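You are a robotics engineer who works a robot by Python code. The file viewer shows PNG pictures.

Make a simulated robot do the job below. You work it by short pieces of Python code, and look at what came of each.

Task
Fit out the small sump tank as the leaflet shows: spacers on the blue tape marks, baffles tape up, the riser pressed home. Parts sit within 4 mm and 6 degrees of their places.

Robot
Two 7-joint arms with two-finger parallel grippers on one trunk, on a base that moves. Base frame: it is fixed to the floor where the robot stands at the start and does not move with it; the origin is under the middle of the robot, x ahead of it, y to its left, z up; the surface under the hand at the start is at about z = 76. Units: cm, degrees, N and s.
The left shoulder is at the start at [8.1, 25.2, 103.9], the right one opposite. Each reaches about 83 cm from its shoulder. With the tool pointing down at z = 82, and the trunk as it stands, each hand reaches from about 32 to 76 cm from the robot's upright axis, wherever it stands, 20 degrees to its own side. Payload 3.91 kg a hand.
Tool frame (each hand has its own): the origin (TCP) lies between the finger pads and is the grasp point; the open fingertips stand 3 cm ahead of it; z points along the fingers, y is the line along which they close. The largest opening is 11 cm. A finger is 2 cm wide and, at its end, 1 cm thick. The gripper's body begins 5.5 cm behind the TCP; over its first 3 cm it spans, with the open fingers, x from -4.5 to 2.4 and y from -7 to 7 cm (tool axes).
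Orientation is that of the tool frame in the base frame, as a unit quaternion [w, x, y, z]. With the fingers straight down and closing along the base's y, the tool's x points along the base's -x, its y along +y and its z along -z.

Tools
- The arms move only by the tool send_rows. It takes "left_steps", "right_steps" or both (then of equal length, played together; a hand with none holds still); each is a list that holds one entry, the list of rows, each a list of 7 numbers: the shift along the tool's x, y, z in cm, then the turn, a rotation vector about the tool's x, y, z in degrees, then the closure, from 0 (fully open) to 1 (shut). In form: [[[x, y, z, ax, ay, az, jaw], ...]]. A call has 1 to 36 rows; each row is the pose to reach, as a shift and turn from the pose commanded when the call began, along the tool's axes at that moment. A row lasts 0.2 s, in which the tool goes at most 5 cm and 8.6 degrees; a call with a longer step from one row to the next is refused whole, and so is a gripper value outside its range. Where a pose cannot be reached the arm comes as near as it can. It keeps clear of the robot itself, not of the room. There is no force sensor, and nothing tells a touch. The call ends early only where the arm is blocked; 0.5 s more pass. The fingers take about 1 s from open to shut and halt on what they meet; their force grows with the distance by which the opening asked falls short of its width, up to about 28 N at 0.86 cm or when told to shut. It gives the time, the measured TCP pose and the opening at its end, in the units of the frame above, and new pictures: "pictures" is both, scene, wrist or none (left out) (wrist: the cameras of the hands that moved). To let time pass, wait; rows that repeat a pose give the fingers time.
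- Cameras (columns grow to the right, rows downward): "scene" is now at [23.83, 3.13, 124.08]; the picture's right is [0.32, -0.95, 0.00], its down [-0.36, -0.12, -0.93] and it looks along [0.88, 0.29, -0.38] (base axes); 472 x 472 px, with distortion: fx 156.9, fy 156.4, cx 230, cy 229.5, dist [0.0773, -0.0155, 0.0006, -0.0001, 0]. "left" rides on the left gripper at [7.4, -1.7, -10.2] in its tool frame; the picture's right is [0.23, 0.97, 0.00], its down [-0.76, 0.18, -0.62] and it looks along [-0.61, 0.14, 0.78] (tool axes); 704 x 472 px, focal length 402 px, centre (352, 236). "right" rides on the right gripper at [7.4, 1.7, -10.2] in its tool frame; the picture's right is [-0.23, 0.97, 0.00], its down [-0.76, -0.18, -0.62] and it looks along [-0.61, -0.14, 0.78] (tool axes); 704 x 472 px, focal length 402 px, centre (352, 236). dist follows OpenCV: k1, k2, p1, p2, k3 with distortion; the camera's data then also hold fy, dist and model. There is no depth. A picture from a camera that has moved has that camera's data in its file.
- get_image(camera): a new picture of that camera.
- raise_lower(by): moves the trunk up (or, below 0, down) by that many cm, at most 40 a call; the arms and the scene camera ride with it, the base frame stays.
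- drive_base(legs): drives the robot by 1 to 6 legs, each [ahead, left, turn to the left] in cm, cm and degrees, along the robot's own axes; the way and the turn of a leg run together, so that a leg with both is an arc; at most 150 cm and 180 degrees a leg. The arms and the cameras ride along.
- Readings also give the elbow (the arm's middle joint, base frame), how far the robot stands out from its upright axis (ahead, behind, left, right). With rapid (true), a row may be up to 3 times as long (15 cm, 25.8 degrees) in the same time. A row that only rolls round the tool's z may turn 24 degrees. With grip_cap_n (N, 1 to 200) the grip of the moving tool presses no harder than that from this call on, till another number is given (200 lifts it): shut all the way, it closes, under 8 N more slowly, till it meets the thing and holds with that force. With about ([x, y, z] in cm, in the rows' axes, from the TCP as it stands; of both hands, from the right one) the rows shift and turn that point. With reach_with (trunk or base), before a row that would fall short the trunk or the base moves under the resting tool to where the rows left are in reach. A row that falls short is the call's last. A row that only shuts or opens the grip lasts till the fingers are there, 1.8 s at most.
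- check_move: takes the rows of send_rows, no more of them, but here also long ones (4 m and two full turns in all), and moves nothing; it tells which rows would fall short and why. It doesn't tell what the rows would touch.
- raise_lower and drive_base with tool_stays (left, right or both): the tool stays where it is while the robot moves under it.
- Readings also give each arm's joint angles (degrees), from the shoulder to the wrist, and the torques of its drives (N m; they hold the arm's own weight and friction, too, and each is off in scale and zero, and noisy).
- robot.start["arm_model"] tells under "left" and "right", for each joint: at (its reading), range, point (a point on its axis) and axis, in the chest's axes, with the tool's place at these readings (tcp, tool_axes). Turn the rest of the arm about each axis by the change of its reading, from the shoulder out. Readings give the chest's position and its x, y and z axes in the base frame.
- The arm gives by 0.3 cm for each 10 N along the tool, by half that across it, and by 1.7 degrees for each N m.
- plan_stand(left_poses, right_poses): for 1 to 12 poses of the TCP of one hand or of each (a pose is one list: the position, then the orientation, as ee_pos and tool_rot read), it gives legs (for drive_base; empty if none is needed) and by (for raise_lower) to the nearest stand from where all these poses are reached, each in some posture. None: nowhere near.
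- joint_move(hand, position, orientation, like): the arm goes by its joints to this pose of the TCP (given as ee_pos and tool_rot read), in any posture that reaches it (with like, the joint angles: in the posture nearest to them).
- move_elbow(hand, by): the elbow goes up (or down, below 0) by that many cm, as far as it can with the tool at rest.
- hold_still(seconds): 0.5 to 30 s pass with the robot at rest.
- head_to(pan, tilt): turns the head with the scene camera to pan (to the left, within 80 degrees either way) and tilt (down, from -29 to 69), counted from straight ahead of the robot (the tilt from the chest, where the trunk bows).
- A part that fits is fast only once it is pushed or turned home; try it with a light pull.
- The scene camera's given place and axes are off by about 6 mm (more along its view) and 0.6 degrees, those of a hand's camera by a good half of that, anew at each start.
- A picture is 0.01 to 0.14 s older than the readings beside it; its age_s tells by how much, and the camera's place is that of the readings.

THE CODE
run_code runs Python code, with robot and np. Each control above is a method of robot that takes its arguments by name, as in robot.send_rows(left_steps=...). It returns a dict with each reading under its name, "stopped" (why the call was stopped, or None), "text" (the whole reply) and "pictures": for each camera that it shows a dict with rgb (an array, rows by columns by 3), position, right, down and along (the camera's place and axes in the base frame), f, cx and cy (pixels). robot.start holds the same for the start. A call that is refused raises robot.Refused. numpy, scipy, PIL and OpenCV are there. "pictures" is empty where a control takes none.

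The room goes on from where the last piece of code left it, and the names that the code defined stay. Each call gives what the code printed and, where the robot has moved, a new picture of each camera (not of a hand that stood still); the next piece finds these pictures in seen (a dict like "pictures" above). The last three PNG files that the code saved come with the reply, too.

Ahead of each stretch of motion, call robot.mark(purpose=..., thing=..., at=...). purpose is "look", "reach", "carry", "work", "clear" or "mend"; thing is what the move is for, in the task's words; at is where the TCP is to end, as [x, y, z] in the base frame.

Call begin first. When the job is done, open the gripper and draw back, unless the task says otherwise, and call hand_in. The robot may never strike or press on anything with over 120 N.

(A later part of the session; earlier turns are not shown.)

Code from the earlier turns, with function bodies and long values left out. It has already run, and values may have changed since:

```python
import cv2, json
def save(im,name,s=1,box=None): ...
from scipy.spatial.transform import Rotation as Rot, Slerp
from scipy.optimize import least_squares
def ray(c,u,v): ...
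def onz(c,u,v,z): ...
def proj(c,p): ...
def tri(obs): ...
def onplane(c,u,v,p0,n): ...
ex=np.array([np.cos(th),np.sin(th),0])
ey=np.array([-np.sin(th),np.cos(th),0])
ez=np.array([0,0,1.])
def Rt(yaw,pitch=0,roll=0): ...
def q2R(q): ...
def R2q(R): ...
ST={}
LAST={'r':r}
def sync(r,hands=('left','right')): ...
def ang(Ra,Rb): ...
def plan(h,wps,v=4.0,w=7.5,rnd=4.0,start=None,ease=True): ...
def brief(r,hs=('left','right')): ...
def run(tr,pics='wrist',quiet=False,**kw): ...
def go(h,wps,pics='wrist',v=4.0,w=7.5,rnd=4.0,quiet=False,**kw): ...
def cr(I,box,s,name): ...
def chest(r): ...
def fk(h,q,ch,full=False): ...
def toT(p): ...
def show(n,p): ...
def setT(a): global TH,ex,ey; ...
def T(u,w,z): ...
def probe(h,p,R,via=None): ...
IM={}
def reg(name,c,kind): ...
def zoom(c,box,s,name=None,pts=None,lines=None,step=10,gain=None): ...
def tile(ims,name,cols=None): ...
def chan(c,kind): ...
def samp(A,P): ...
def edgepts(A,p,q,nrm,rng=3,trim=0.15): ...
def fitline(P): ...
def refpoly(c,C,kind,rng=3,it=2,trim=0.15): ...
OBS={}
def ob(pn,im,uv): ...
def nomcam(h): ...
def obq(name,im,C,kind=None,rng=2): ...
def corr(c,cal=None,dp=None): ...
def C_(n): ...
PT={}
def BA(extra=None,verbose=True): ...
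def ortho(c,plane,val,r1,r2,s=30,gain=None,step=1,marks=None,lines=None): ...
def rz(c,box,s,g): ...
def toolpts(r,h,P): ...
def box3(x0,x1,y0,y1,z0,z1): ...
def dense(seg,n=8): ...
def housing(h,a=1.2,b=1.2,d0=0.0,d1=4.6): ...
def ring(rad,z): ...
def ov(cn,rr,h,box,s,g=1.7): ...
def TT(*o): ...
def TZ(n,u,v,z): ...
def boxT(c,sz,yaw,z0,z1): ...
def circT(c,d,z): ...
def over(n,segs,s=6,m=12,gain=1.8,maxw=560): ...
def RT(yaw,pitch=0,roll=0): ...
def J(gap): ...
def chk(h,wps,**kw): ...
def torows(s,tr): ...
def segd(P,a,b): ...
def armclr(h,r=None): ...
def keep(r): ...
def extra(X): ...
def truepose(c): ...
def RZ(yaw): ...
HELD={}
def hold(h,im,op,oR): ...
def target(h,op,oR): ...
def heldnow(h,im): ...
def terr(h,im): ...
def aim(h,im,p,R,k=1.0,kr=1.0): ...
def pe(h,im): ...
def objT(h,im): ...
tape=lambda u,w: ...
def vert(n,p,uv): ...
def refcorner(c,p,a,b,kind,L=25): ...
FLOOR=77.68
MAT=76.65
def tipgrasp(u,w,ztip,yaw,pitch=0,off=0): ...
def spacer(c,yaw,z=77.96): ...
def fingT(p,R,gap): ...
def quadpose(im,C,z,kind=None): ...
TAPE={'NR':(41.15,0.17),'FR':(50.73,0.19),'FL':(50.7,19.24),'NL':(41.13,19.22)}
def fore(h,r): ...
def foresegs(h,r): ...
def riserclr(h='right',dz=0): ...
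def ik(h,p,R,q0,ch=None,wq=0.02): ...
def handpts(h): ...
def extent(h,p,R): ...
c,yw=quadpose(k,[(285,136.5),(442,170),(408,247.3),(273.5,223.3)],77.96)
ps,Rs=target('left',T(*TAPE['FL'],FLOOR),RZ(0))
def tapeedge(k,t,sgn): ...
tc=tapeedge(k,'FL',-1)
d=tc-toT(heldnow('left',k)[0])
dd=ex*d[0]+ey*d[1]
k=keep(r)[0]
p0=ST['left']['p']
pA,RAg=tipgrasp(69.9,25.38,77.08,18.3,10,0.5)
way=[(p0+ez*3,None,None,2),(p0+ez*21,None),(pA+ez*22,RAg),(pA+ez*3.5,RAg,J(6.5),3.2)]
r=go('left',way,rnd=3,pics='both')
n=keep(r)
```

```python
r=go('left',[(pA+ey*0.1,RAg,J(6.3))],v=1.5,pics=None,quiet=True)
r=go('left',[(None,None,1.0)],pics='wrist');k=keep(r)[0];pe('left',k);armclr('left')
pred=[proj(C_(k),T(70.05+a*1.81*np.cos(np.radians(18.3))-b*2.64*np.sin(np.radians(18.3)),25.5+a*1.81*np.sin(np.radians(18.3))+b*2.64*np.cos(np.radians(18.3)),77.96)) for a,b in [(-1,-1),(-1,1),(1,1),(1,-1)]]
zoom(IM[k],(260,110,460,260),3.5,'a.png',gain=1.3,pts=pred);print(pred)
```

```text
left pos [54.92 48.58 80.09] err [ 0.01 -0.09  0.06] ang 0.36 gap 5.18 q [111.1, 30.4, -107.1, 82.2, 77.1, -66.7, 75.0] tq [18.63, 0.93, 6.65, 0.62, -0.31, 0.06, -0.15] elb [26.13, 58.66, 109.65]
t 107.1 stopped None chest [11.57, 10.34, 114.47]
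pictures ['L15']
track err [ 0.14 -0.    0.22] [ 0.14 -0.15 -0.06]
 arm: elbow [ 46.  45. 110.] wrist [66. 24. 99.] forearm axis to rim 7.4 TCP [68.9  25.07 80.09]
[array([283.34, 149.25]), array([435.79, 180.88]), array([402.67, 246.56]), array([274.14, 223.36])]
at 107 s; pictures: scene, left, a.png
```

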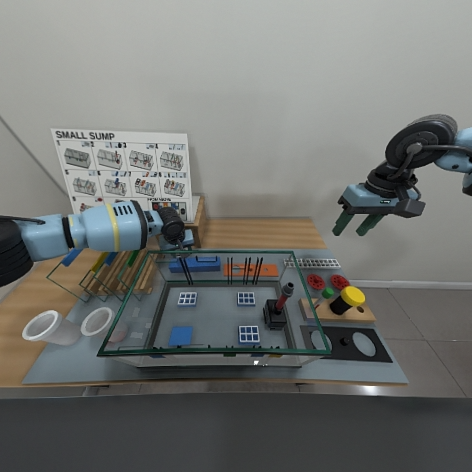

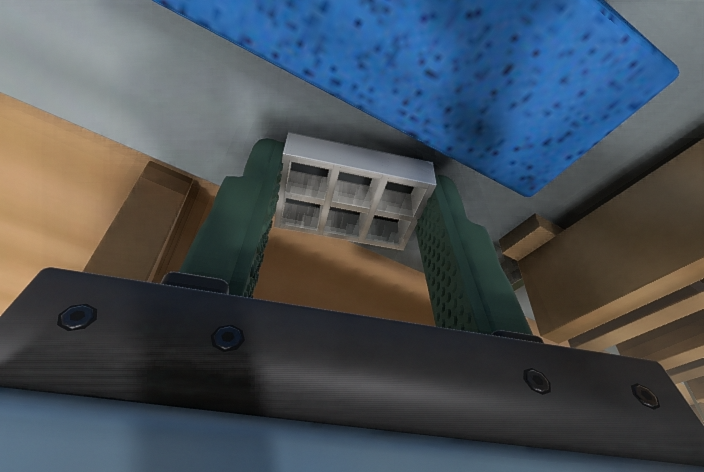

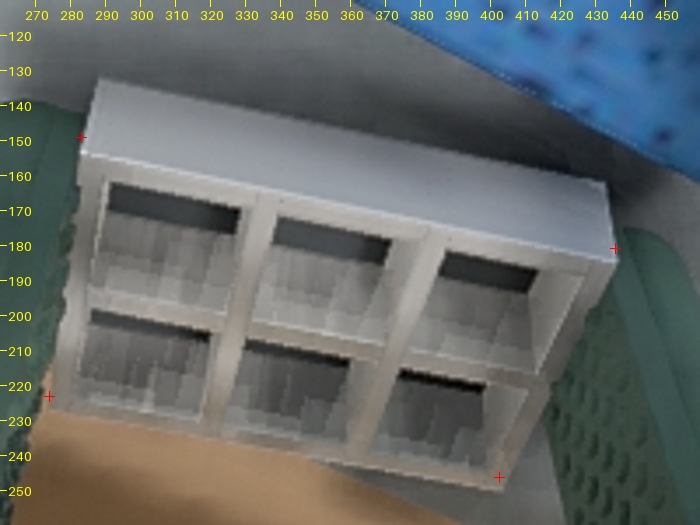

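```python
Cq=[(282.7,153),(436.5,184.3),(403.3,250),(273,227.3)]
for z in (77.96,78.1): c,yw=quadpose(k,Cq,z)
hold('left',k,T(c[0],c[1],78.1-1.31),RZ(yw))
ps,Rs=target('left',T(*TAPE['NL'],FLOOR),RZ(180));extent('left',ps,Rs)
p0=ST['left']['p']
way=[(p0+ez*12,None),(p0+ez*22.5-ex*2,RT(-25,10)),(T(52,21,104),RT(-105,10)),(ps+ez*21,RT(-172,10)),(ps+ez*14,Rs),(ps+ez*4,Rs,None,3.2)]
chk('left',way+[(ps,Rs)])
robot.mark(purpose="carry", thing="spacer", at=list(map(float,ps)))
r=go('left',way,rnd=3,w=8.2,pics='wrist');k=keep(r)[0];armclr('left');pe('left',k);objT('left',k)
tc=tapeedge(k,'NL',1);print(tc-toT(heldnow('left',k)[0]))
```

```text
quad [70.21 25.59 77.96] yaw 18.5 size 5.38 3.69
quad [70.1  25.53 78.1 ] yaw 18.5 size 5.31 3.65
in hand [-0.46  0.02  3.61]
 hand spans [38.76 13.44 86.13] [54.18 25.06 92.49]
left 35 every row is in reach
left pos [32.17 33.49 85.18] err [-0.06  0.11  0.03] ang 0.37 gap 5.18 q [106.8, 40.0, -99.1, 129.2, 84.3, -82.7, -90.8] tq [12.88, 1.04, 5.73, 2.23, 0.05, 0.1, -0.11] elb [21.79, 61.77, 108.55]
t 114.0 stopped None chest [11.45, 10.24, 114.45]
pictures ['L16']
 arm: elbow [ 43.  50. 108.] wrist [ 45.  19. 104.] forearm axis to rim 9.0 TCP [42.21 19.37 85.18]
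track err [-0.02  0.13  0.02] [-0.14  0.05  0.09]
held at [41.1  19.34 81.7 ] rot [   0.14   -0.05 -179.91]
 tape corners [43.39 16.29 77.68] [43.16 22.2  77.68]
[ 0.06 -0.1  -4.02]
at 114 s; pictures: scene, left
```

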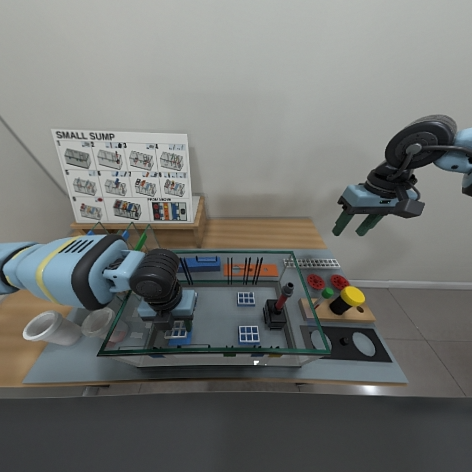

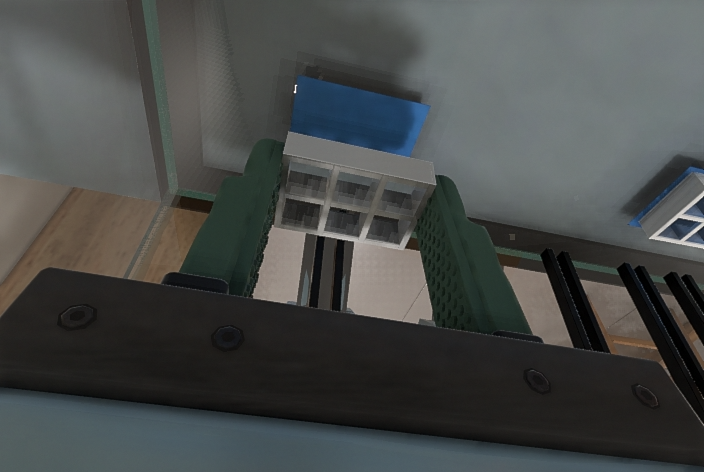

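```python
r=robot.move_elbow(hand='left',by=9);LAST['r']=r;armclr('left')
k=keep(robot.get_image(camera='left'))[0];objT('left',k)
q1=refcorner(IM[k],(297,75),(431,104.5),(290,128),'blue',40);q2=refcorner(IM[k],(431,104.5),(297,75),(412,152),'blue',40)
a,b=TZ(k,*q1,FLOOR),TZ(k,*q2,FLOOR);print(q1,q2,a,b)
d=(a+b)/2-np.array([2.11,0,0])-toT(heldnow('left',k)[0]);print(d);assert np.abs(d[:2]).max()<0.4
p0=ST['left']['p'];dd=ex*d[0]+ey*d[1]
r=go('left',[(p0+dd-ez*2.2,None,None,1.6),(p0+dd+ez*(d[2]+0.05),None,None,0.9)],rnd=1,pics='wrist');k=keep(r)[0];pe('left',k);objT('left',k);armclr('left')
ortho(k,'z',FLOOR,(14,24),(37,46),50,1.5).save('a.png')
```

```text
arm: elbow [ 45.  47. 117.] wrist [ 46.  19. 104.] forearm axis to rim 11.0 TCP [42.2  19.38 85.14]
pictures ['L17']
held at [41.11 19.41 81.72] rot [   0.28   -0.13 -179.97]
[299.68  75.06] [431.94 106.  ] [42.9  22.13 77.68] [42.88 16.33 77.68]
[-0.33 -0.18 -4.04]
left pos [31.96 33.24 81.01] err [-0.03  0.15 -0.15] ang 0.46 gap 5.18 q [120.3, 32.5, -123.0, 126.1, 84.7, -62.4, -88.8] tq [13.89, 0.34, 5.38, 2.04, 0.07, 0.07, -0.17] elb [25.15, 59.77, 114.21]
t 116.7 stopped None chest [11.54, 10.24, 114.88]
pictures ['L18']
track err [-0.02  0.26 -0.05] [-0.15  0.11  0.1 ]
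held at [40.77 19.29 77.64] rot [   0.15   -0.11 -179.9 ]
 arm: elbow [ 46.  46. 114.] wrist [ 45.  19. 100.] forearm axis to rim 7.7 TCP [41.92 19.21 81.01]
at 117 s; pictures: scene, left, a.png
```

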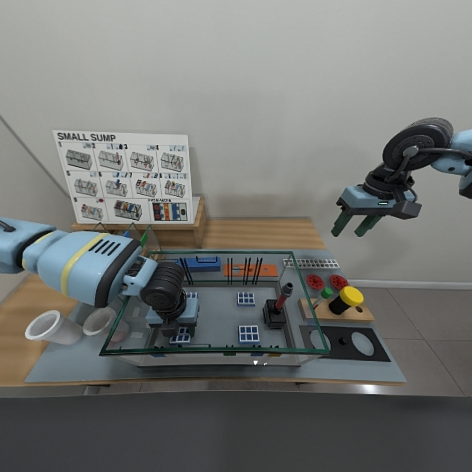

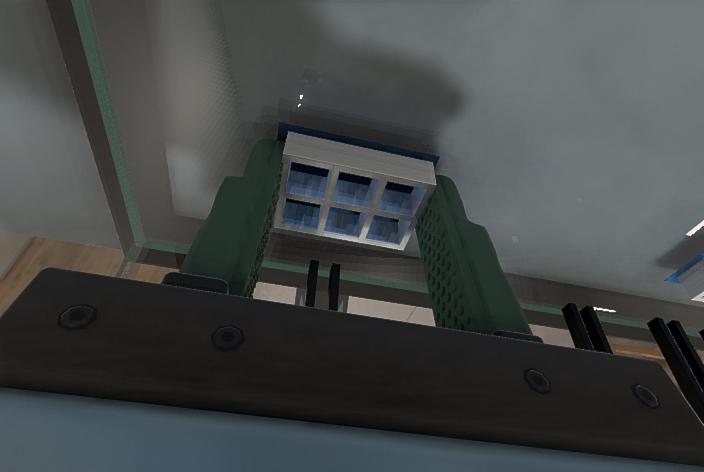

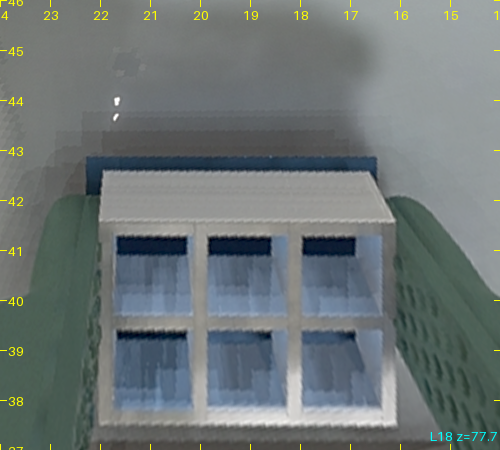

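```python
TP={'tNL':'NL','tFL':'FL','tNR':'NR','tFR':'FR'}
def addtape(im,t,idx,init):
    # init: pixel guesses for two adjacent corners and a point along each side edge
    (p1,s1),(p2,s2)=init
    q1=refcorner(IM[im],p1,p2,s1,'blue',40);q2=refcorner(IM[im],p2,p1,s2,'blue',40)
    ob(t+str(idx[0]),im,q1);ob(t+str(idx[1]),im,q2);print(im,t,q1,q2,TZ(im,*q1,FLOOR),TZ(im,*q2,FLOOR))
addtape('L16','tNL',(2,3),[((297,75),(290,128)),((431,104.5),(412,152))])
addtape('L17','tNL',(2,3),[((299.7,75),(292,128)),((432,106),(413,152))])
addtape('L12','tFL',(0,1),[((295,68),(289,118)),((427.5,99.5),(414,143))])
addtape('R24','tNR',(2,3),[((281,53),(298,106)),((421,21),(426,78))])
addtape('R25','tNR',(2,3),[((281,53),(298,106)),((421,21),(426,78))])
addtape('R29','tFR',(0,1),[((277,54),(297,108)),((416,18),(422,80))])
addtape('R30','tFR',(0,1),[((275.5,53.6),(296,108)),((416,17),(422,80))])
BA(extra)
for p in ['tFL0','tFL2','tFR0','tFR2','tNR0','tNR2','tNL2','tNL3','sB0','tank0','tank2','tank3','ByNT','ByFT']: print(p,toT(PT[p]),end=' | ')
```

```text
L16 tNL [298.59  74.96] [430.84 105.8 ] [42.9  22.12 77.68] [42.9  16.33 77.68]
L17 tNL [299.5   75.02] [431.94 106.01] [42.9  22.14 77.68] [42.88 16.33 77.68]
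L12 tFL [294.59  68.03] [428.85  99.15] [48.57 16.28 77.68] [48.58 22.11 77.68]
R24 tNR [278.82  54.42] [420.12  19.02] [43.03  3.13 77.68] [43.02 -2.67 77.68]
R25 tNR [279.34  53.41] [420.92  19.1 ] [43.06  3.13 77.68] [43.05 -2.68 77.68]
R29 tFR [276.55  54.16] [417.18  17.43] [48.77 -2.64 77.68] [48.76  3.19 77.68]
R30 tFR [275.42  53.68] [416.22  17.03] [48.67 -2.64 77.68] [48.67  3.17 77.68]
cost 136.0 n 313
left [-0.1  -0.13  0.19  0.48  0.08  0.08] -0.0019
right [-0.37  0.02  0.77 -0.11 -0.47 -0.07] -0.0031
scene [-0.07  0.03 -0.57  0.57  0.08  0.01] -0.0006
L0 18 rms 0.53 worst Bb1NB 1.4 [ 0.1  -0.   -0.08  0.    0.01  0.13]
L10 4 rms 0.12 worst sB1 0.2 [-0.09 -0.05 -0.02 -0.02  0.04  0.01]
L12 2 rms 0.11 worst tFL0 0.1 [ 0.    0.08  0.02  0.04 -0.    0.02]
L16 2 rms 0.11 worst tNL2 0.1 [ 0.05  0.02 -0.01  0.   -0.02 -0.  ]
L17 2 rms 0.12 worst tNL3 0.1 [ 0.04 -0.   -0.03  0.01 -0.02  0.01]
L3 14 rms 0.43 worst BgFT 1.2 [-0.03  0.05  0.14  0.02 -0.05  0.01]
L4 28 rms 0.63 worst BgFT 2.5 [-0.08 -0.02 -0.06 -0.04 -0.08  0.07]
L5 9 rms 1.50 worst BgFT 4.4 [ 0.   -0.07  0.   -0.04  0.03 -0.16]
L6 10 rms 5.09 worst BgFT 16.1 [-0.01  0.03 -0.01  0.05  0.11 -0.04]
R0 7 rms 0.40 worst tank3 1.0 [ 0.01 -0.02  0.08  0.05  0.    0.  ]
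R10 12 rms 0.15 worst or1 0.3 [ 0.05 -0.06  0.01 -0.03 -0.    0.02]
R13 3 rms 0.13 worst tNR3 0.2 [-0.09 -0.05  0.05 -0.03  0.04  0.  ]
R14 3 rms 0.06 worst tFR0 0.1 [-0.08  0.04 -0.03  0.02  0.03 -0.02]
R24 2 rms 0.11 worst tNR3 0.1 [ 0.09  0.02 -0.02  0.01 -0.04  0.01]
R25 2 rms 0.07 worst tNR3 0.1 [ 0.06  0.01 -0.03  0.01 -0.03  0.  ]
R29 2 rms 0.08 worst tFR0 0.1 [-0.05 -0.05 -0.01 -0.02  0.03 -0.01]
R3 4 rms 0.19 worst grid0 0.2 [ 0.02 -0.    0.02 -0.01 -0.04 -0.01]
R30 2 rms 0.07 worst tFR0 0.1 [ 0.01 -0.02  0.02 -0.01 -0.01 -0.  ]
R4 6 rms 0.21 worst grid0 0.3 [ 0.01  0.02 -0.05 -0.01  0.02  0.02]
R5 17 rms 0.54 worst sB0 1.3 [-0.    0.07  0.   -0.   -0.05 -0.06]
S0 8 rms 0.09 worst tFR1 0.1 [-0.01 -0.    0.01  0.    0.01  0.01]
S1 8 rms 0.16 worst tFL0 0.2 [-0.   -0.01 -0.   -0.    0.   -0.01]
S5 8 rms 0.12 worst tFL1 0.2 [ 0.01  0.    0.    0.   -0.02 -0.01]
S7 29 rms 0.55 worst BgFT 2.4 [-0.01  0.01 -0.01  0.   -0.01  0.01]
left [ 0.23 -0.49  0.21  1.68 -0.99 -0.69 -1.98  1.39]
right [ 1.43 -0.75  2.69  0.56 -1.49 -0.74 -1.19  2.3 ]
tFL0 [48.56 16.38 77.78] | tFL2 [52.77 22.19 77.78] | tFR0 [48.61 -2.66 77.78] | tFR2 [52.83  3.15 77.77] | tNR0 [39.01 -2.67 77.78] | tNR2 [43.21  3.11 77.78] | tNL2 [43.04 22.11 77.78] | tNL3 [43.04 16.34 77.78] | sB0 [67.4  12.64 78.02] | tank0 [ 34.81 -11.96  95.73] | tank2 [56.83 28.18 95.73] | tank3 [ 57.01 -12.    95.73] | ByNT [50.47 45.25 90.03] | ByFT [70.92 45.37 90.17] |
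at 117 s; pictures: none, as the robot has not moved
```

```python
del OBS['BgFT']['L6']
def extra(X):
    res=[]
    for grp in (['tF','tN'],['sA','sB','sC','sD','grid'],['or'],['tank']):
        z=[X[p][2] for p in X if any(p.startswith(g) for g in grp)]
        res+=list((np.array(z)-np.mean(z))/0.01)
    names=[p for p in X if p[:2] in('tF','tN')]
    A=[];b=[]
    for p in names:
        su=1 if p[1]=='F' else -1;sw=1 if p[2]=='L' else -1;cu,cw=[(-1,-1),(-1,1),(1,1),(1,-1)][int(p[3])]
        u,w,_=toT(X[p]);un=su*4.8+cu*2.1;wn=sw*9.52+cw*2.9
        A+=[[1,0,-wn,su,0,cu,0],[0,1,un,0,sw,0,cw]];b+=[u,w]
    A=np.array(A,float);b=np.array(b);x=np.linalg.lstsq(A,b,rcond=None)[0];extra.x=x
    res+=list((A@x-b)/0.01)
    return np.array(res)
BA(extra)
print(extra.x,np.degrees(extra.x[2]))
for p in ['tFL0','sB0','tank0','tank2','tank3','ByNT','ByFT']: print(p,toT(PT[p]),end=' | ')
```

```text
cost 66.1 n 337
left [-0.11 -0.13  0.14  0.52  0.16  0.02] -0.001
right [-0.38  0.03  0.76 -0.11 -0.43 -0.15] -0.0026
scene [-0.07  0.04 -0.53  0.52  0.08 -0.  ] 0.0004
L0 18 rms 0.44 worst Bb1NB 1.1 [ 0.13 -0.01 -0.09 -0.03  0.03  0.06]
L10 4 rms 0.12 worst sB1 0.2 [-0.11 -0.03 -0.03 -0.02  0.05  0.01]
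L12 2 rms 0.18 worst tFL0 0.2 [ 0.01  0.06 -0.01  0.02 -0.01  0.02]
L16 2 rms 0.26 worst tNL3 0.3 [ 0.1   0.04 -0.    0.02 -0.04  0.01]
L17 2 rms 0.23 worst tNL3 0.3 [ 0.09  0.03 -0.02  0.02 -0.04  0.02]
L3 14 rms 0.51 worst BgFT 1.5 [-0.02  0.02  0.12  0.02 -0.05 -0.04]
L4 28 rms 0.37 worst tank2 0.9 [-0.04 -0.04 -0.02 -0.03 -0.06  0.01]
L5 9 rms 0.38 worst Bb2NT 0.8 [-0.03 -0.01 -0.    0.01  0.06 -0.06]
L6 9 rms 0.16 worst sA3 0.2 [-0.06  0.03 -0.01  0.03  0.06  0.03]
R0 7 rms 0.39 worst tank3 0.9 [ 0.01 -0.02  0.07  0.04  0.01 -0.01]
R10 12 rms 0.16 worst or1 0.3 [ 0.02 -0.05  0.01 -0.02  0.    0.02]
R13 3 rms 0.17 worst tNR3 0.2 [-0.09 -0.05  0.07 -0.03  0.05  0.01]
R14 3 rms 0.06 worst tNR3 0.1 [-0.08  0.04 -0.01  0.02  0.03 -0.01]
R24 2 rms 0.19 worst tNR3 0.2 [ 0.08 -0.   -0.    0.01 -0.03  0.02]
R25 2 rms 0.11 worst tNR3 0.1 [ 0.05 -0.01 -0.01 -0.   -0.02  0.01]
R29 2 rms 0.08 worst tFR0 0.1 [-0.07 -0.05 -0.03 -0.02  0.04 -0.01]
R3 4 rms 0.19 worst grid0 0.2 [ 0.03 -0.01  0.03 -0.   -0.05 -0.01]
R30 2 rms 0.03 worst tFR1 0.0 [-0.01 -0.02 -0.   -0.01  0.   -0.  ]
R4 6 rms 0.23 worst grid0 0.3 [ 0.02  0.03 -0.05 -0.    0.01  0.02]
R5 17 rms 0.53 worst sB0 1.3 [-0.02  0.07  0.01  0.   -0.03 -0.05]
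S0 8 rms 0.10 worst tFL2 0.1 [-0.01  0.    0.    0.01  0.02  0.02]
S1 8 rms 0.16 worst tFR3 0.2 [-0.01 -0.01  0.   -0.    0.01 -0.  ]
S5 8 rms 0.12 worst tFL1 0.2 [ 0.02  0.01  0.01  0.01 -0.03 -0.01]
S7 29 rms 0.25 worst tFR3 0.5 [-0.    0.   -0.03 -0.02 -0.01  0.  ]
left [ 0.65 -0.27  0.47  1.77 -1.49 -0.25 -2.45  1.7 ]
right [ 1.46 -1.17  2.64  0.18 -1.52 -0.64 -1.3   2.36]
[45.85  9.73  0.    4.81  9.51  2.1   2.9 ] 0.1610286889635973
tFL0 [48.55 16.35 77.77] | sB0 [67.36 12.65 78.03] | tank0 [ 34.82 -11.99  95.68] | tank2 [56.85 28.16 95.68] | tank3 [ 57.02 -12.01  95.68] | ByNT [50.51 45.35 89.79] | ByFT [71.26 45.57 89.73] |
at 117 s; pictures: none, as the robot has not moved
```

```python
p0=ST['left']['p']
robot.mark(purpose="clear", thing="spacer", at=list(map(float,p0+ez*20)))
r=go('left',[(None,None,J(6.3))],pics=None,quiet=True)
for k_ in ['gNT','gFT','gNB','b1NT','b1FT','b1NB','yNT','yFT','yNB','b2NT','b2FT','b2NB']: print(k_,toT(PT['B'+k_]),end=' | ')
pY,RY=tipgrasp(60.95,45.45,87.1,-180,15,2.3);print();extent('left',pY,RY)
robot.mark(purpose="reach", thing="yellow baffle", at=list(map(float,pY)))
way=[(p0+ez*3,None,None,2),(p0+ez*21.5,None),(pY+ez*13.5-ey*3,RY,J(3.5)),(pY+ez*7,RY,J(3.0),3)]
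chk('left',way+[(pY,RY)])
r=go('left',way,rnd=3,pics='both');n=keep(r);armclr('left');pe('left',n[1])
def baf(u,wb,wt,zb,h): 
    return [np.array([T(u+a*10.35,(wb if b==0 else wt)+s*0.25,zb+b*h) for a,b in [(-1,0),(1,0),(1,1),(-1,1),(-1,0)]]) for s in (-1,1)]
zoom(IM[n[1]],(150,0,550,320),3.3,'a.png',gain=1.3,step=20,lines=[proj(C_(n[1]),s) for s in baf(60.95,45.43,45.43,77.75,11.95)])
ortho(n[0],'z',FLOOR+1.35,(-12,24),(35,56),25,1.5).save('b.png')
```

```text
gNT [50.56 34.34 92.69] | gFT [71.32 34.4  92.52] | gNB [50.63 34.73 77.67] | b1NT [50.54 39.67 93.68] | b1FT [71.35 39.76 93.5 ] | b1NB [50.54 40.08 77.92] | yNT [50.51 45.35 89.79] | yFT [71.26 45.57 89.73] | yNB [50.6  45.45 77.69] | b2NT [50.59 50.55 93.56] | b2FT [71.2  50.55 93.55] | b2NB [50.57 50.83 77.72] | 
 hand spans [61.1  39.65 94.69] [ 76.73  51.25 101.3 ]
left 19 every row is in reach
left pos [42.95 65.77 97.09] err [0.04 0.02 0.09] ang 0.25 gap 3.03 q [131.5, 48.8, -112.1, 73.2, 107.9, -96.8, -158.5] tq [17.59, -1.1, 6.22, -0.62, -0.04, -0.14, -0.11] elb [17.29, 64.35, 118.64]
t 121.8 stopped None chest [11.59, 10.22, 114.59]
pictures ['S22', 'L19']
 arm: elbow [ 40.  54. 119.] wrist [ 69.  45. 115.] forearm axis to rim 28.7 TCP [64.07 45.45 97.09]
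track err [-0.01 -0.    0.11] [ 0.16  0.31 -0.01]
at 122 s; pictures: scene, left, a.png, b.png
```

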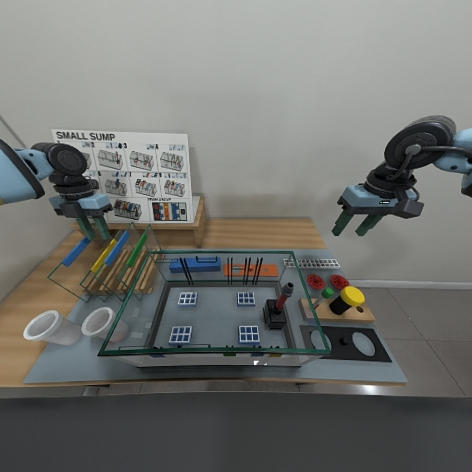

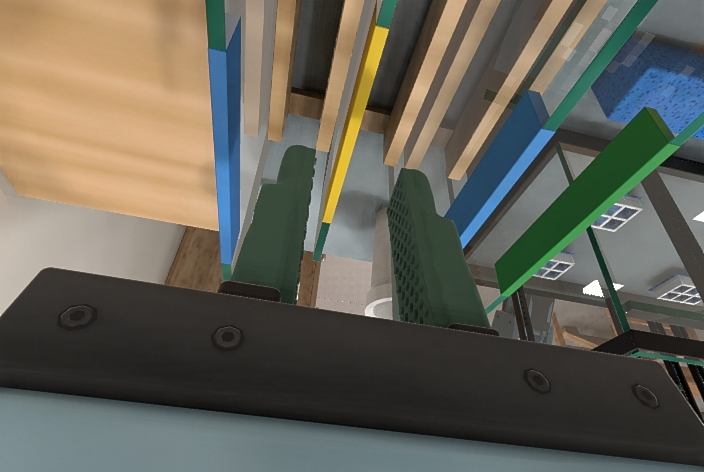

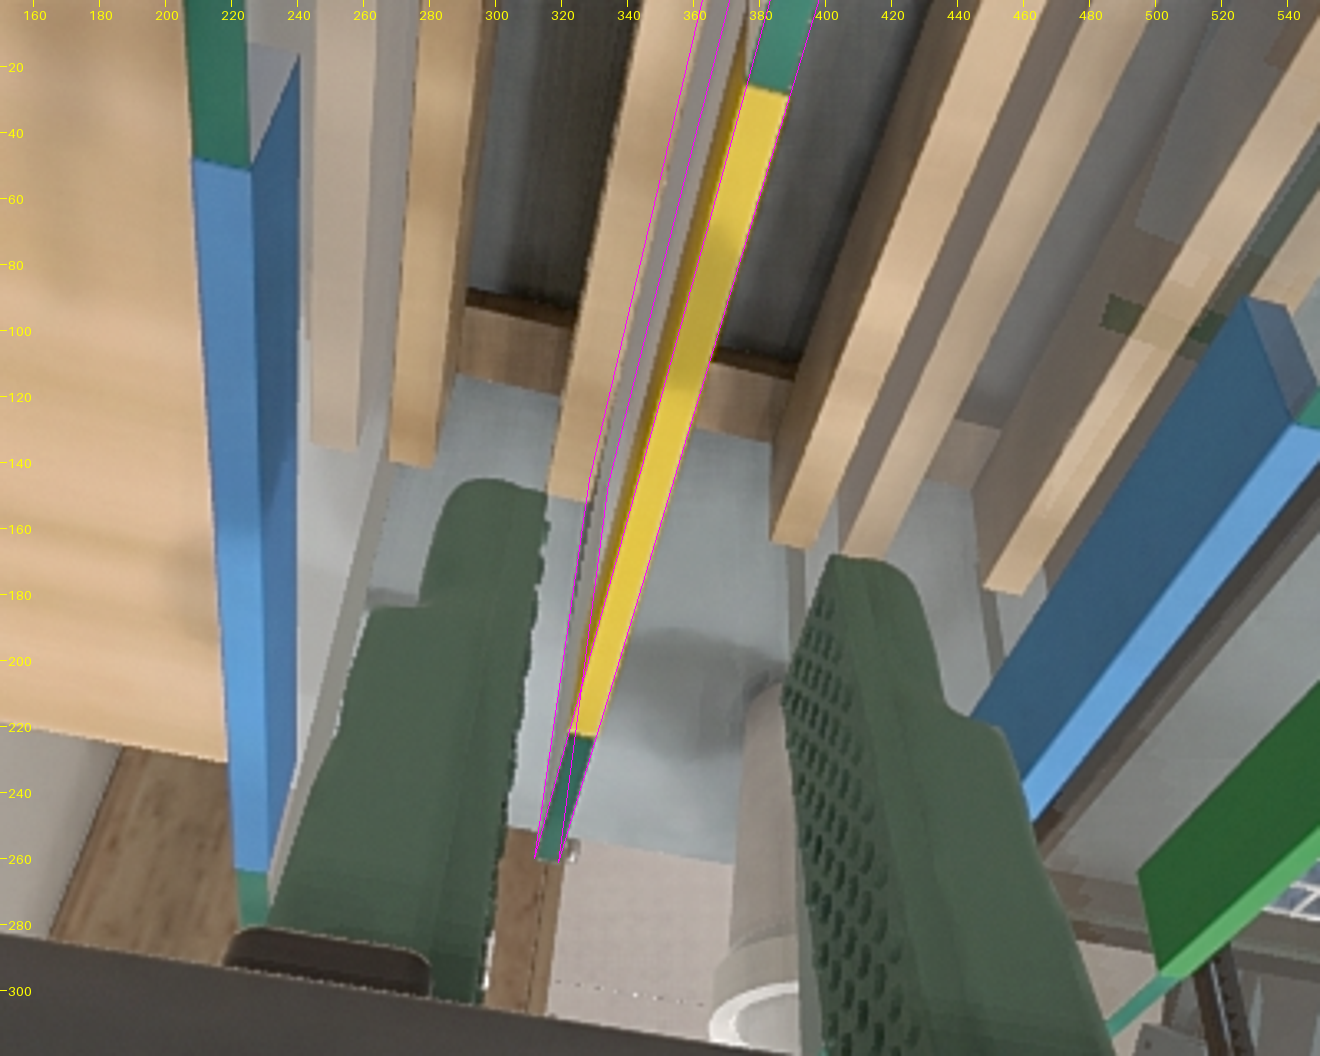

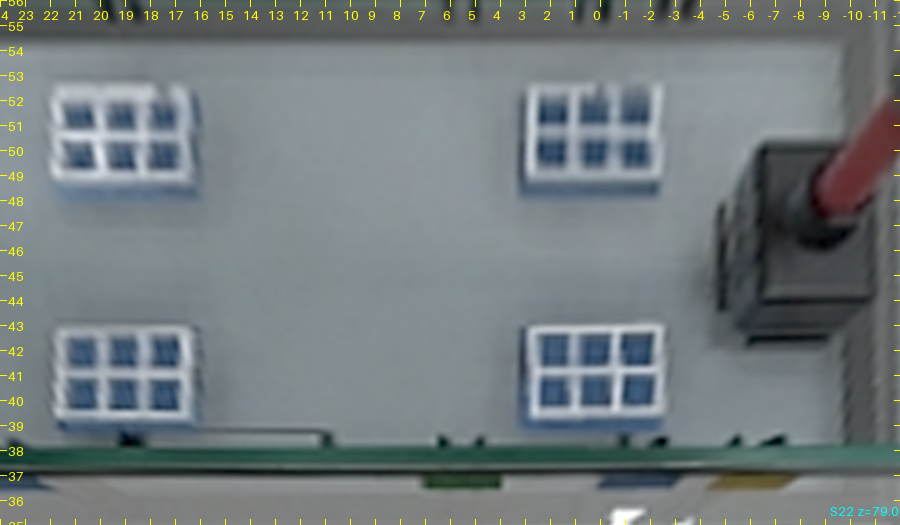

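```python
r=go('left',[(pY-ez*0.05,RY,J(2.0))],v=2.2,pics=None,quiet=True)
r=go('left',[(None,None,1.0)],pics='both');n=keep(r);k=n[1];pe('left',k)
hold('left',k,T(60.92,45.45,77.72),RZ(0))
print(toT(np.array(r['left_ee_pos'])-truepose(IM[k])[0]))
```

```text
left pos [42.89 65.78 89.94] err [-0.02  0.03 -0.01] ang 0.24 gap 0.47 q [125.1, 48.3, -114.0, 72.6, 106.4, -88.6, -159.4] tq [17.59, -0.54, 6.21, -0.66, 0.12, -0.22, -0.16] elb [17.59, 64.65, 115.84]
t 123.8 stopped None chest [11.58, 10.23, 114.5]
pictures ['S23', 'L20']
track err [ 0.01  0.09 -0.02] [-0.16 -0.06 -0.06]
in hand [ 0.13  0.06 12.6 ]
[-0.03 -0.06  0.02]
at 124 s; pictures: scene, left
```

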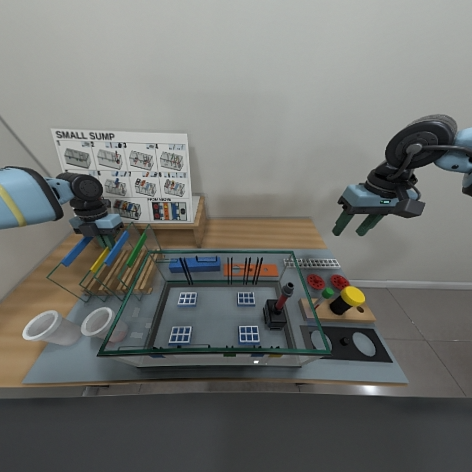

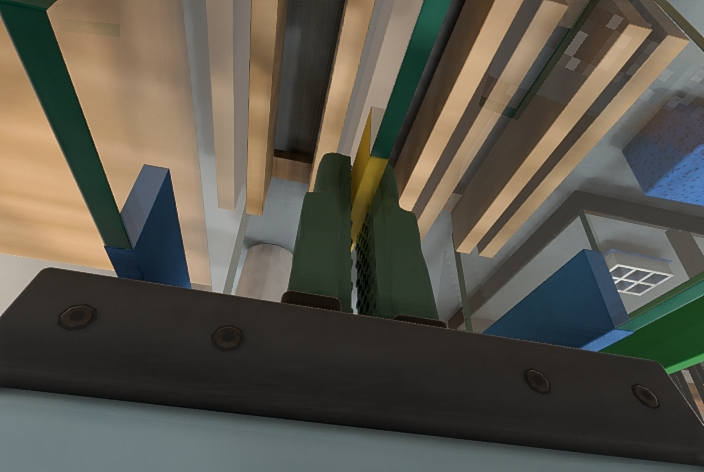

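```python
def holdflat(h,Rtool):
    hp,hR=HELD[h];hp=hp.copy();hp[1]=0;HELD[h]=(hp,Rtool.T@RZ(0))
holdflat('left',RY)
TY=0.1
UC=lambda w:45.9-0.002*(w-8)
SLOT={'y':-3.15,'g':5.48,'bR':0.2,'bL':19.24}
def bpose(w,z,psi=0,du=0): return target('left',T(UC(w)+du,w,z),RZ(TY+psi))
p0=ST['left']['p'];w=SLOT['y']
way=[(p0+ez*5,None,None,1.8),(p0+ez*21.3,None),(*bpose(w+3,99.2,12),None),(*bpose(w,96.9,12),None,2)]
chk('left',way+[bpose(w,94.9,12),bpose(w,94.8),bpose(w,FLOOR)])
robot.mark(purpose="carry", thing="yellow baffle", at=list(map(float,bpose(w,FLOOR)[0])))
r=go('left',way,rnd=2.5,v=3.6,pics='both');n=keep(r);armclr('left');pe('left',n[1]);objT('left',n[1])
def heldsegs(h,im,S):
    op,oR=heldnow(h,im);return [op+s@oR.T for s in S]
def bafS(H): return [np.concatenate([dense([(a*10.35,0,b*H),(c*10.35,0,d*H)],6) for (a,b),(c,d) in zip([(-1,0),(1,0),(1,1),(-1,1)],[(1,0),(1,1),(-1,1),(-1,0)])])]
rim=[np.concatenate([dense([T(*a,95.65),T(*b,95.65)],12) for a,b in [((35.4,-11.45),(56.42,-11.45)),((56.42,-11.45),(56.35,27.6)),((56.35,27.6),(35.33,27.6)),((35.33,27.6),(35.4,-11.45))]])]
zoom(IM[n[0]],(230,170,350,365),6,'a.png',gain=1.6,lines=[proj(C_(n[0]),s) for s in heldsegs('left',n[1],bafS(11.95))+rim])
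```

```text
left 27 every row is in reach
left pos [ 46.53  15.72 109.07] err [ 0.04  0.09 -0.03] ang 0.32 gap 0.47 q [146.1, 0.7, -101.3, 84.9, 135.3, -83.2, -90.7] tq [16.24, 4.49, 6.89, -3.12, 0.66, -0.05, -0.18] elb [31.84, 42.81, 129.54]
t 128.9 stopped None chest [11.39, 10.24, 114.72]
pictures ['S24', 'L21']
 arm: elbow [ 45.  28. 130.] wrist [ 54.  -1. 127.] forearm axis to rim 32.0 TCP [ 49.05  -2.43 109.07]
track err [0.05 0.16 0.21] [ 0.25 -0.14 -0.27]
held at [46.   -2.92 97.1 ] rot [ 0.22 -0.19 11.83]
at 129 s; pictures: scene, left, a.png
```

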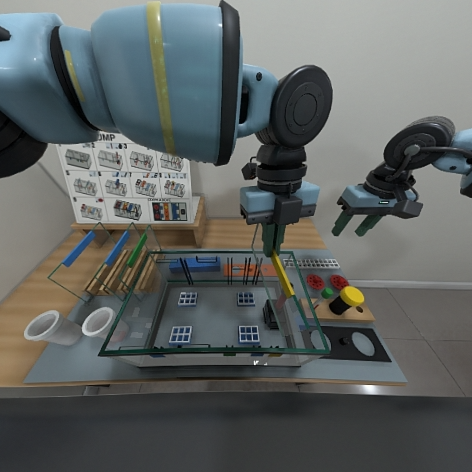

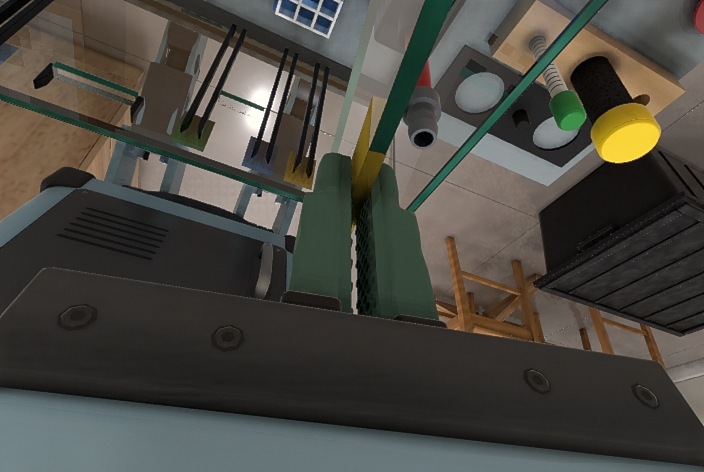

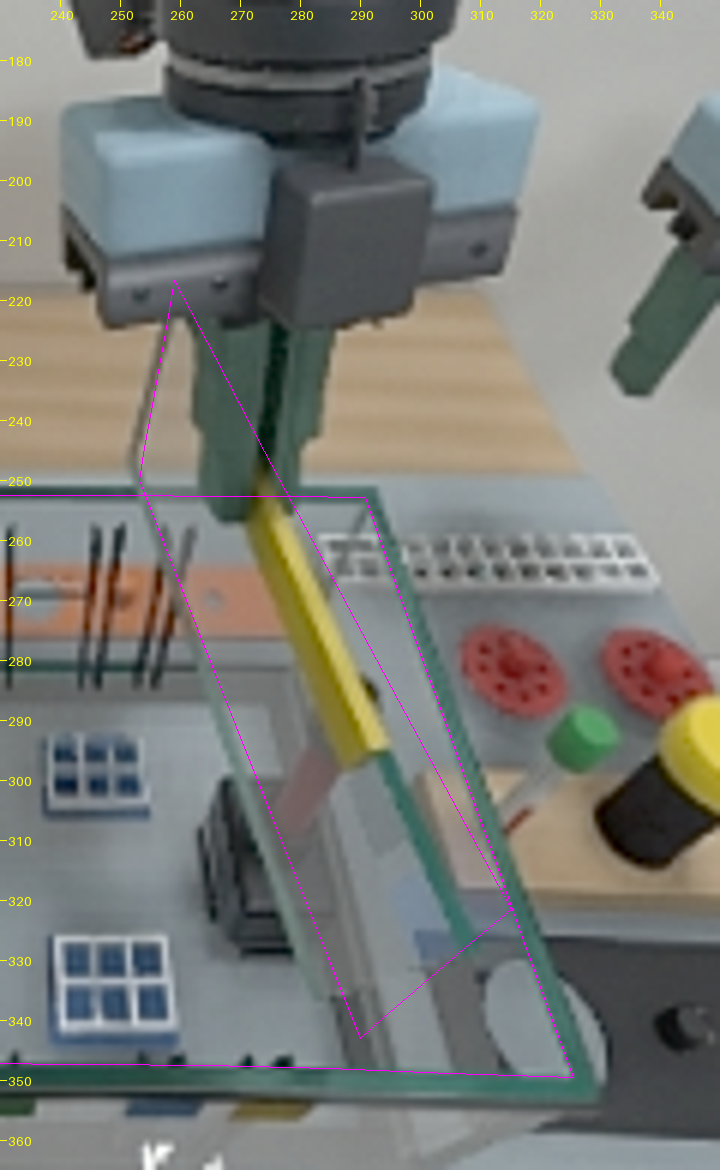

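```python
ks=keep(robot.get_image(camera='scene'))[0];kl=keep(robot.get_image(camera='left'))[0];print(IM[kl]['r']['time'])
def inplane(n,u,v,k):
    p,R=truepose(IM[k]);return onplane(C_(n),u,v,p,R[:,1])
for nm,uv in [('NT',(308.5,327)),('NB',(282.5,337)),('FB',(252,247.5)),('tape near top',(293.5,294.5))]: print(nm,toT(inplane('S24',*uv,'L21')))
tile([zoom(IM[x],(345,60,425,220),4,gain=1.4) for x in ('L20','L21',kl)]+[zoom(IM[ks],(245,215,325,355),5.5,gain=1.6)],'a.png')
```

```text
pictures ['S25']
pictures ['L22']
Traceback (most recent call last):
  File "code74", line 2, in <module>
    ks=keep(robot.get_image(camera='scene'))[0];kl=keep(robot.get_image(camera='left'))[0];print(IM[kl]['r']['time'])
                                                                                                 ~~~~~~~~~~~^^^^^^^^
KeyError: 'time'
at 129 s; pictures: none, as the robot has not moved
```

```python
def inplane(n,u,v,k):
    p,R=truepose(IM[k]);return onplane(C_(n),u,v,p,R[:,1])
for nm,uv in [('NT',(308.5,327)),('NB',(282.5,337)),('FB',(252,247.5)),('tape near top',(293.5,294.5))]: print(nm,toT(inplane('S24',*uv,'L21')))
tile([zoom(IM[x],(345,60,425,220),4,gain=1.4) for x in ('L20','L21','L22')]+[zoom(IM['S25'],(245,215,325,355),5.5,gain=1.6)],'a.png')
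```

```text
NT [ 35.87  -5.08 106.6 ]
NB [37.3  -4.73 94.25]
FB [57.14 -0.59 97.01]
tape near top [ 39.95  -4.23 107.02]
at 129 s; pictures: a.png
```

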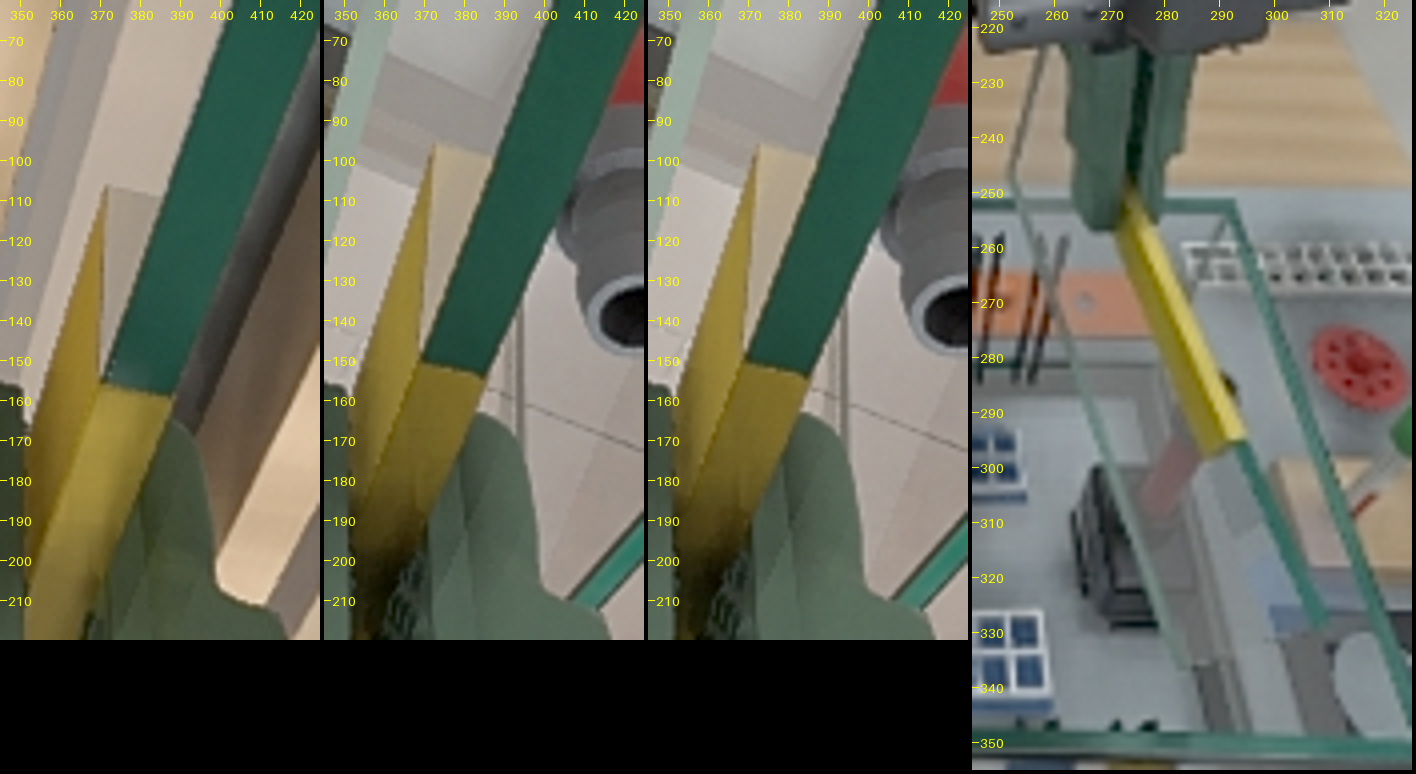

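```python
tile([ortho('L21','u',35.4,(-6,18),(86,97),45,1.5),ortho('L21','u',36.15,(-6,18),(86,97),45,1.5)],'a.png',1)
# tape geometry from L19/L20 (baffle at rest in the rack)
print('tape far top',TZ('L19',382.5,27,89.72),TZ('L20',379,157.5,89.72),'near',TZ('L19',326,222.5,89.72),'corner',TZ('L19',316,260.5,89.7))
p,R=truepose(IM['L20']);print('tape low',toT(onplane(C_('L20'),371,106,p+R[:,1]*0.25,R[:,1])),toT(onplane(C_('L20'),370,156,p+R[:,1]*0.25,R[:,1])))
```

```text
tape far top [66.89 45.45 89.72] [66.97 45.54 89.72] near [54.96 45.47 89.72] corner [50.64 45.41 89.7 ]
tape low [64.64 45.27 84.1 ] [64.84 45.28 87.23]
at 129 s; pictures: a.png
```

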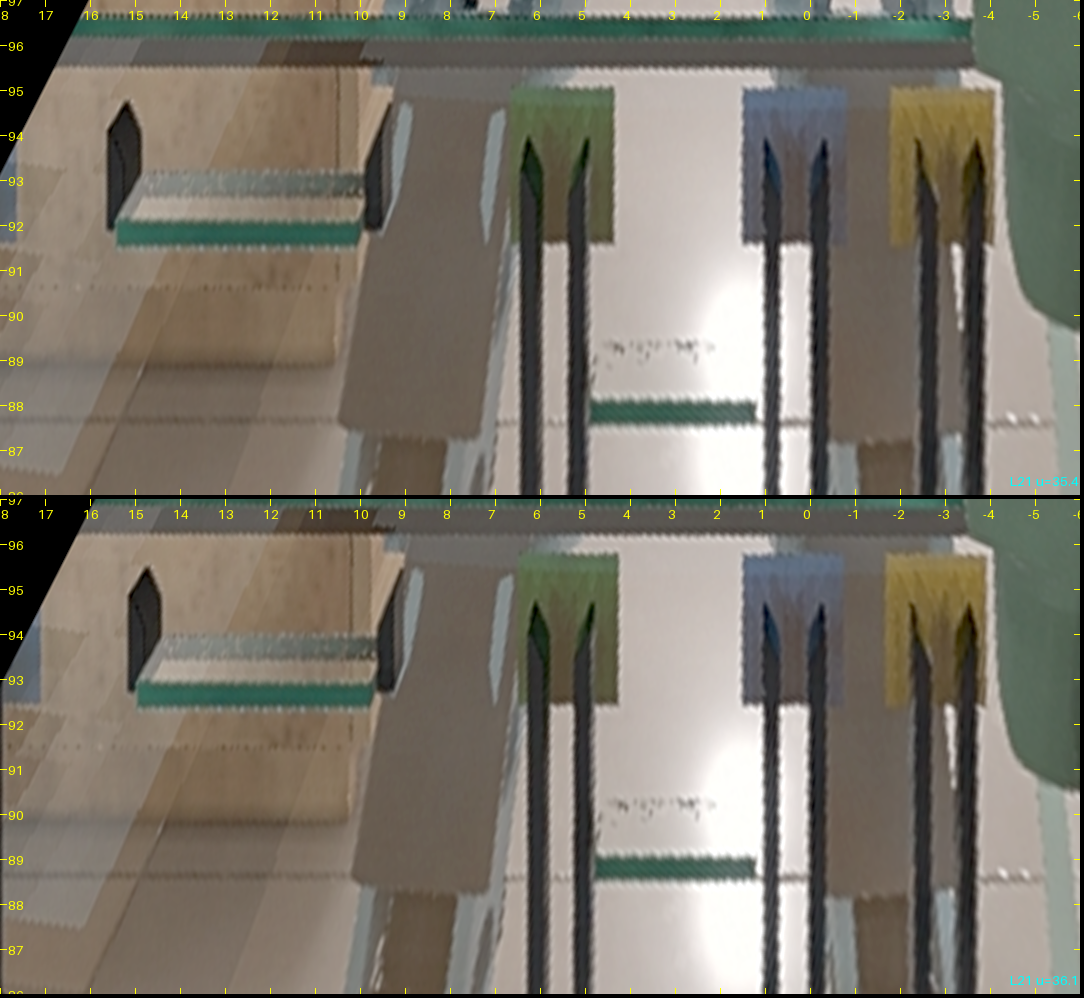

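```python
HELD0=HELD['left']
def bafpose(x,k):
    p,R=truepose(IM[k]);hp,hR=HELD0
    op=p+R@hp;oR=R@hR
    return op+oR@np.array([x[0],x[3] if len(x)>3 else 0,x[1]]),oR@Rot.from_euler('y',x[2],degrees=True).as_matrix()
op,oR=bafpose([0,0,0],'L20')
ds=np.linspace(1,3,201);e=[np.linalg.norm(proj(C_('L20'),op+oR@np.array([6.03,0.26,12-d]))-np.array([371,106])) for d in ds];dT=ds[np.argmin(e)];print(dT,min(e),proj(C_('L20'),op+oR@np.array([6.03,0,12])))
def fitbaf(k,ks,hand_obs,scene_obs):
    def f(x):
        op,oR=bafpose(x[:3],k);r=[]
        for X,uv in hand_obs: r+=list((proj(C_(k),op+oR@np.array(X))-uv)/0.7)
        for X,uv in scene_obs: r+=list((proj(C_(ks),op+oR@np.array(X)+ey*x[3])-uv)/0.6)
        return np.r_[r,x[3]/0.15]
    s=least_squares(f,np.zeros(4));print('fit',s.x,s.fun)
    op,oR=bafpose(s.x[:3],k)
    print('NB',toT(op+oR@[-10.35,0,0]),'FB',toT(op+oR@[10.35,0,0]),'euler',Rot.from_matrix(RZ(0).T@oR).as_euler('xyz',degrees=True))
    return s.x
off1=np.array([379,157.5])-proj(C_('L20'),op+oR@np.array([6.03,0,12]));off2=np.array([371,106])-proj(C_('L20'),op+oR@np.array([6.03,0.26,12-dT]));print(off1,off2)
xf=fitbaf('L21','S24',[((6.03,0,12),np.array([377,151.8])-off1),((6.03,0.26,12-dT),np.array([372,96])-off2)],[((-10.35,0,12),(308.5,327)),((-10.35,0,0),(282.5,337)),((10.35,0,0),(252,247.5)),((-5.97,0,12),(293.5,294.5))])
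th_=np.radians(xf[2]);M=np.array([[np.cos(th_),np.sin(th_)],[-np.sin(th_),np.cos(th_)]]);piv=np.linalg.solve(np.eye(2)-M,xf[:2]);print('pivot',piv)
op,oR=bafpose(xf[:3],'L21')
zoom(IM['S24'],(240,210,330,355),5,'a.png',gain=1.6,lines=[proj(C_('S24'),op+s@oR.T+ey*xf[3]) for s in bafS(12)])
```

```text
2.2 0.47657245369924234 [378.84 158.69]
[ 0.16 -1.19] [-0.47 -0.09]
fit [ 1.24 -1.09 -6.78  0.07] [ 0.08 -0.02 -0.32 -0.24  0.28  1.57  0.94  0.4  -0.52 -1.54 -0.53 -1.34  0.48]
NB [37.16 -4.77 94.75] FB [57.27 -0.56 97.27] euler [ 0.22 -6.97 11.81]
pivot [9.85 9.93]
at 129 s; pictures: a.png
```

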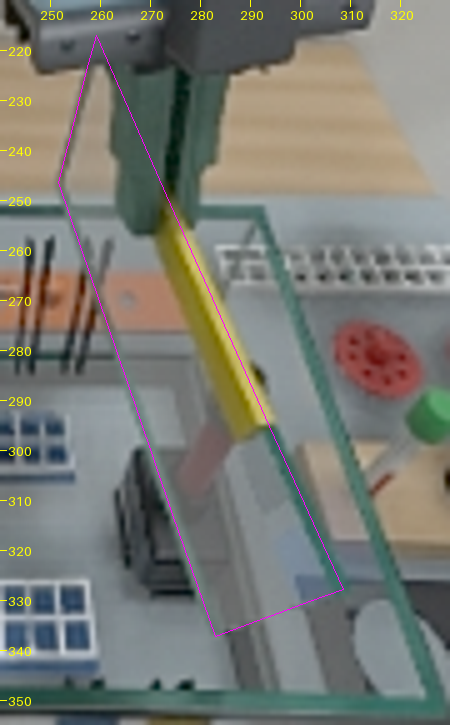

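```python
x=robot.get_image(camera='left');print(x['text']);k3=keep(x)[0]
def lk(a,b,box):
    A=cv2.cvtColor(a['rgb'],cv2.COLOR_RGB2GRAY).astype(np.float32);B=cv2.cvtColor(b['rgb'],cv2.COLOR_RGB2GRAY).astype(np.float32)
    x0,y0,x1,y1=box;W=np.array([[1,0,x0],[0,1,y0]],np.float32)
    _,W=cv2.findTransformECC(A[y0:y1,x0:x1],B,W,cv2.MOTION_TRANSLATION,(3,100,1e-6),None,3);return W[:,2]-[x0,y0]
for o in (seen['left'],IM['L22'],IM[k3]): print(o.get('age_s'),lk(IM['L21'],o,(366,143,387,160)),lk(IM['L21'],o,(312,148,345,190)))
print(IM['L21']['age_s'])
tile([ortho('S22','z',80,(28,58),(46,76),22,1.4),ortho('S7','z',80,(28,58),(46,76),22,1.4)],'a.png')
tile([zoom(IM['S22'],(40,215,170,310),5,gain=1.4),zoom(IM['S25'],(40,215,170,310),5,gain=1.4)],'a.png')
```

```text
taken
pictures ['L23']
0.054 [-0.18  0.04] [0.04 0.01]
0.054 [-0.15  0.04] [0.04 0.02]
0.054 [-0.17  0.05] [0.04 0.02]
0.054
at 129 s; pictures: a.png
```

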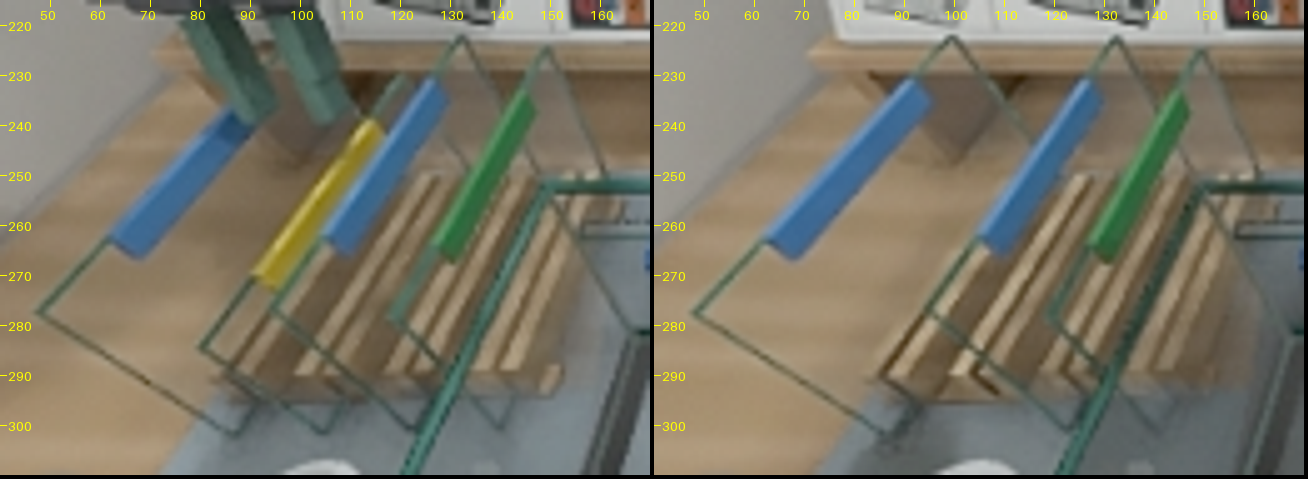

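```python
p,R=truepose(IM['L21']);op,oR=bafpose(xf[:3],'L21');HELD['left']=(R.T@(op-p),R.T@oR)
robot.mark(purpose="mend", thing="yellow baffle", at=list(map(float,bpose(w,96.6,12)[0])))
r=go('left',[bpose(w-0.1,96.6,12)],v=1.2,w=3,pics='both');n=keep(r);pe('left',n[1]);objT('left',n[1])
print(lk(IM['L21'],IM[n[1]],(366,143,387,160)))
tile([zoom(IM[x],(345,60,425,220),4,gain=1.4) for x in ('L21',n[1])]+[zoom(IM[n[0]],(240,210,330,355),5,gain=1.6,lines=[proj(C_(n[0]),s) for s in heldsegs('left',n[1],bafS(12))])],'a.png')
```

```text
left pos [ 46.68  15.66 109.63] err [-0.11 -0.05  0.05] ang 0.3 gap 0.46 q [142.6, 0.9, -99.5, 80.7, 138.9, -86.8, -93.2] tq [17.59, 3.2, 7.11, -2.8, 0.88, 0.01, -0.12] elb [32.91, 43.34, 128.02]
t 130.2 stopped None chest [11.39, 10.23, 114.72]
pictures ['S26', 'L24']
track err [0.01 0.13 0.07] [-0.14  0.03 -0.26]
held at [45.92 -3.14 96.67] rot [-0.13  0.06 11.83]
[-0.16  0.07]
at 130 s; pictures: scene, left, a.png
```

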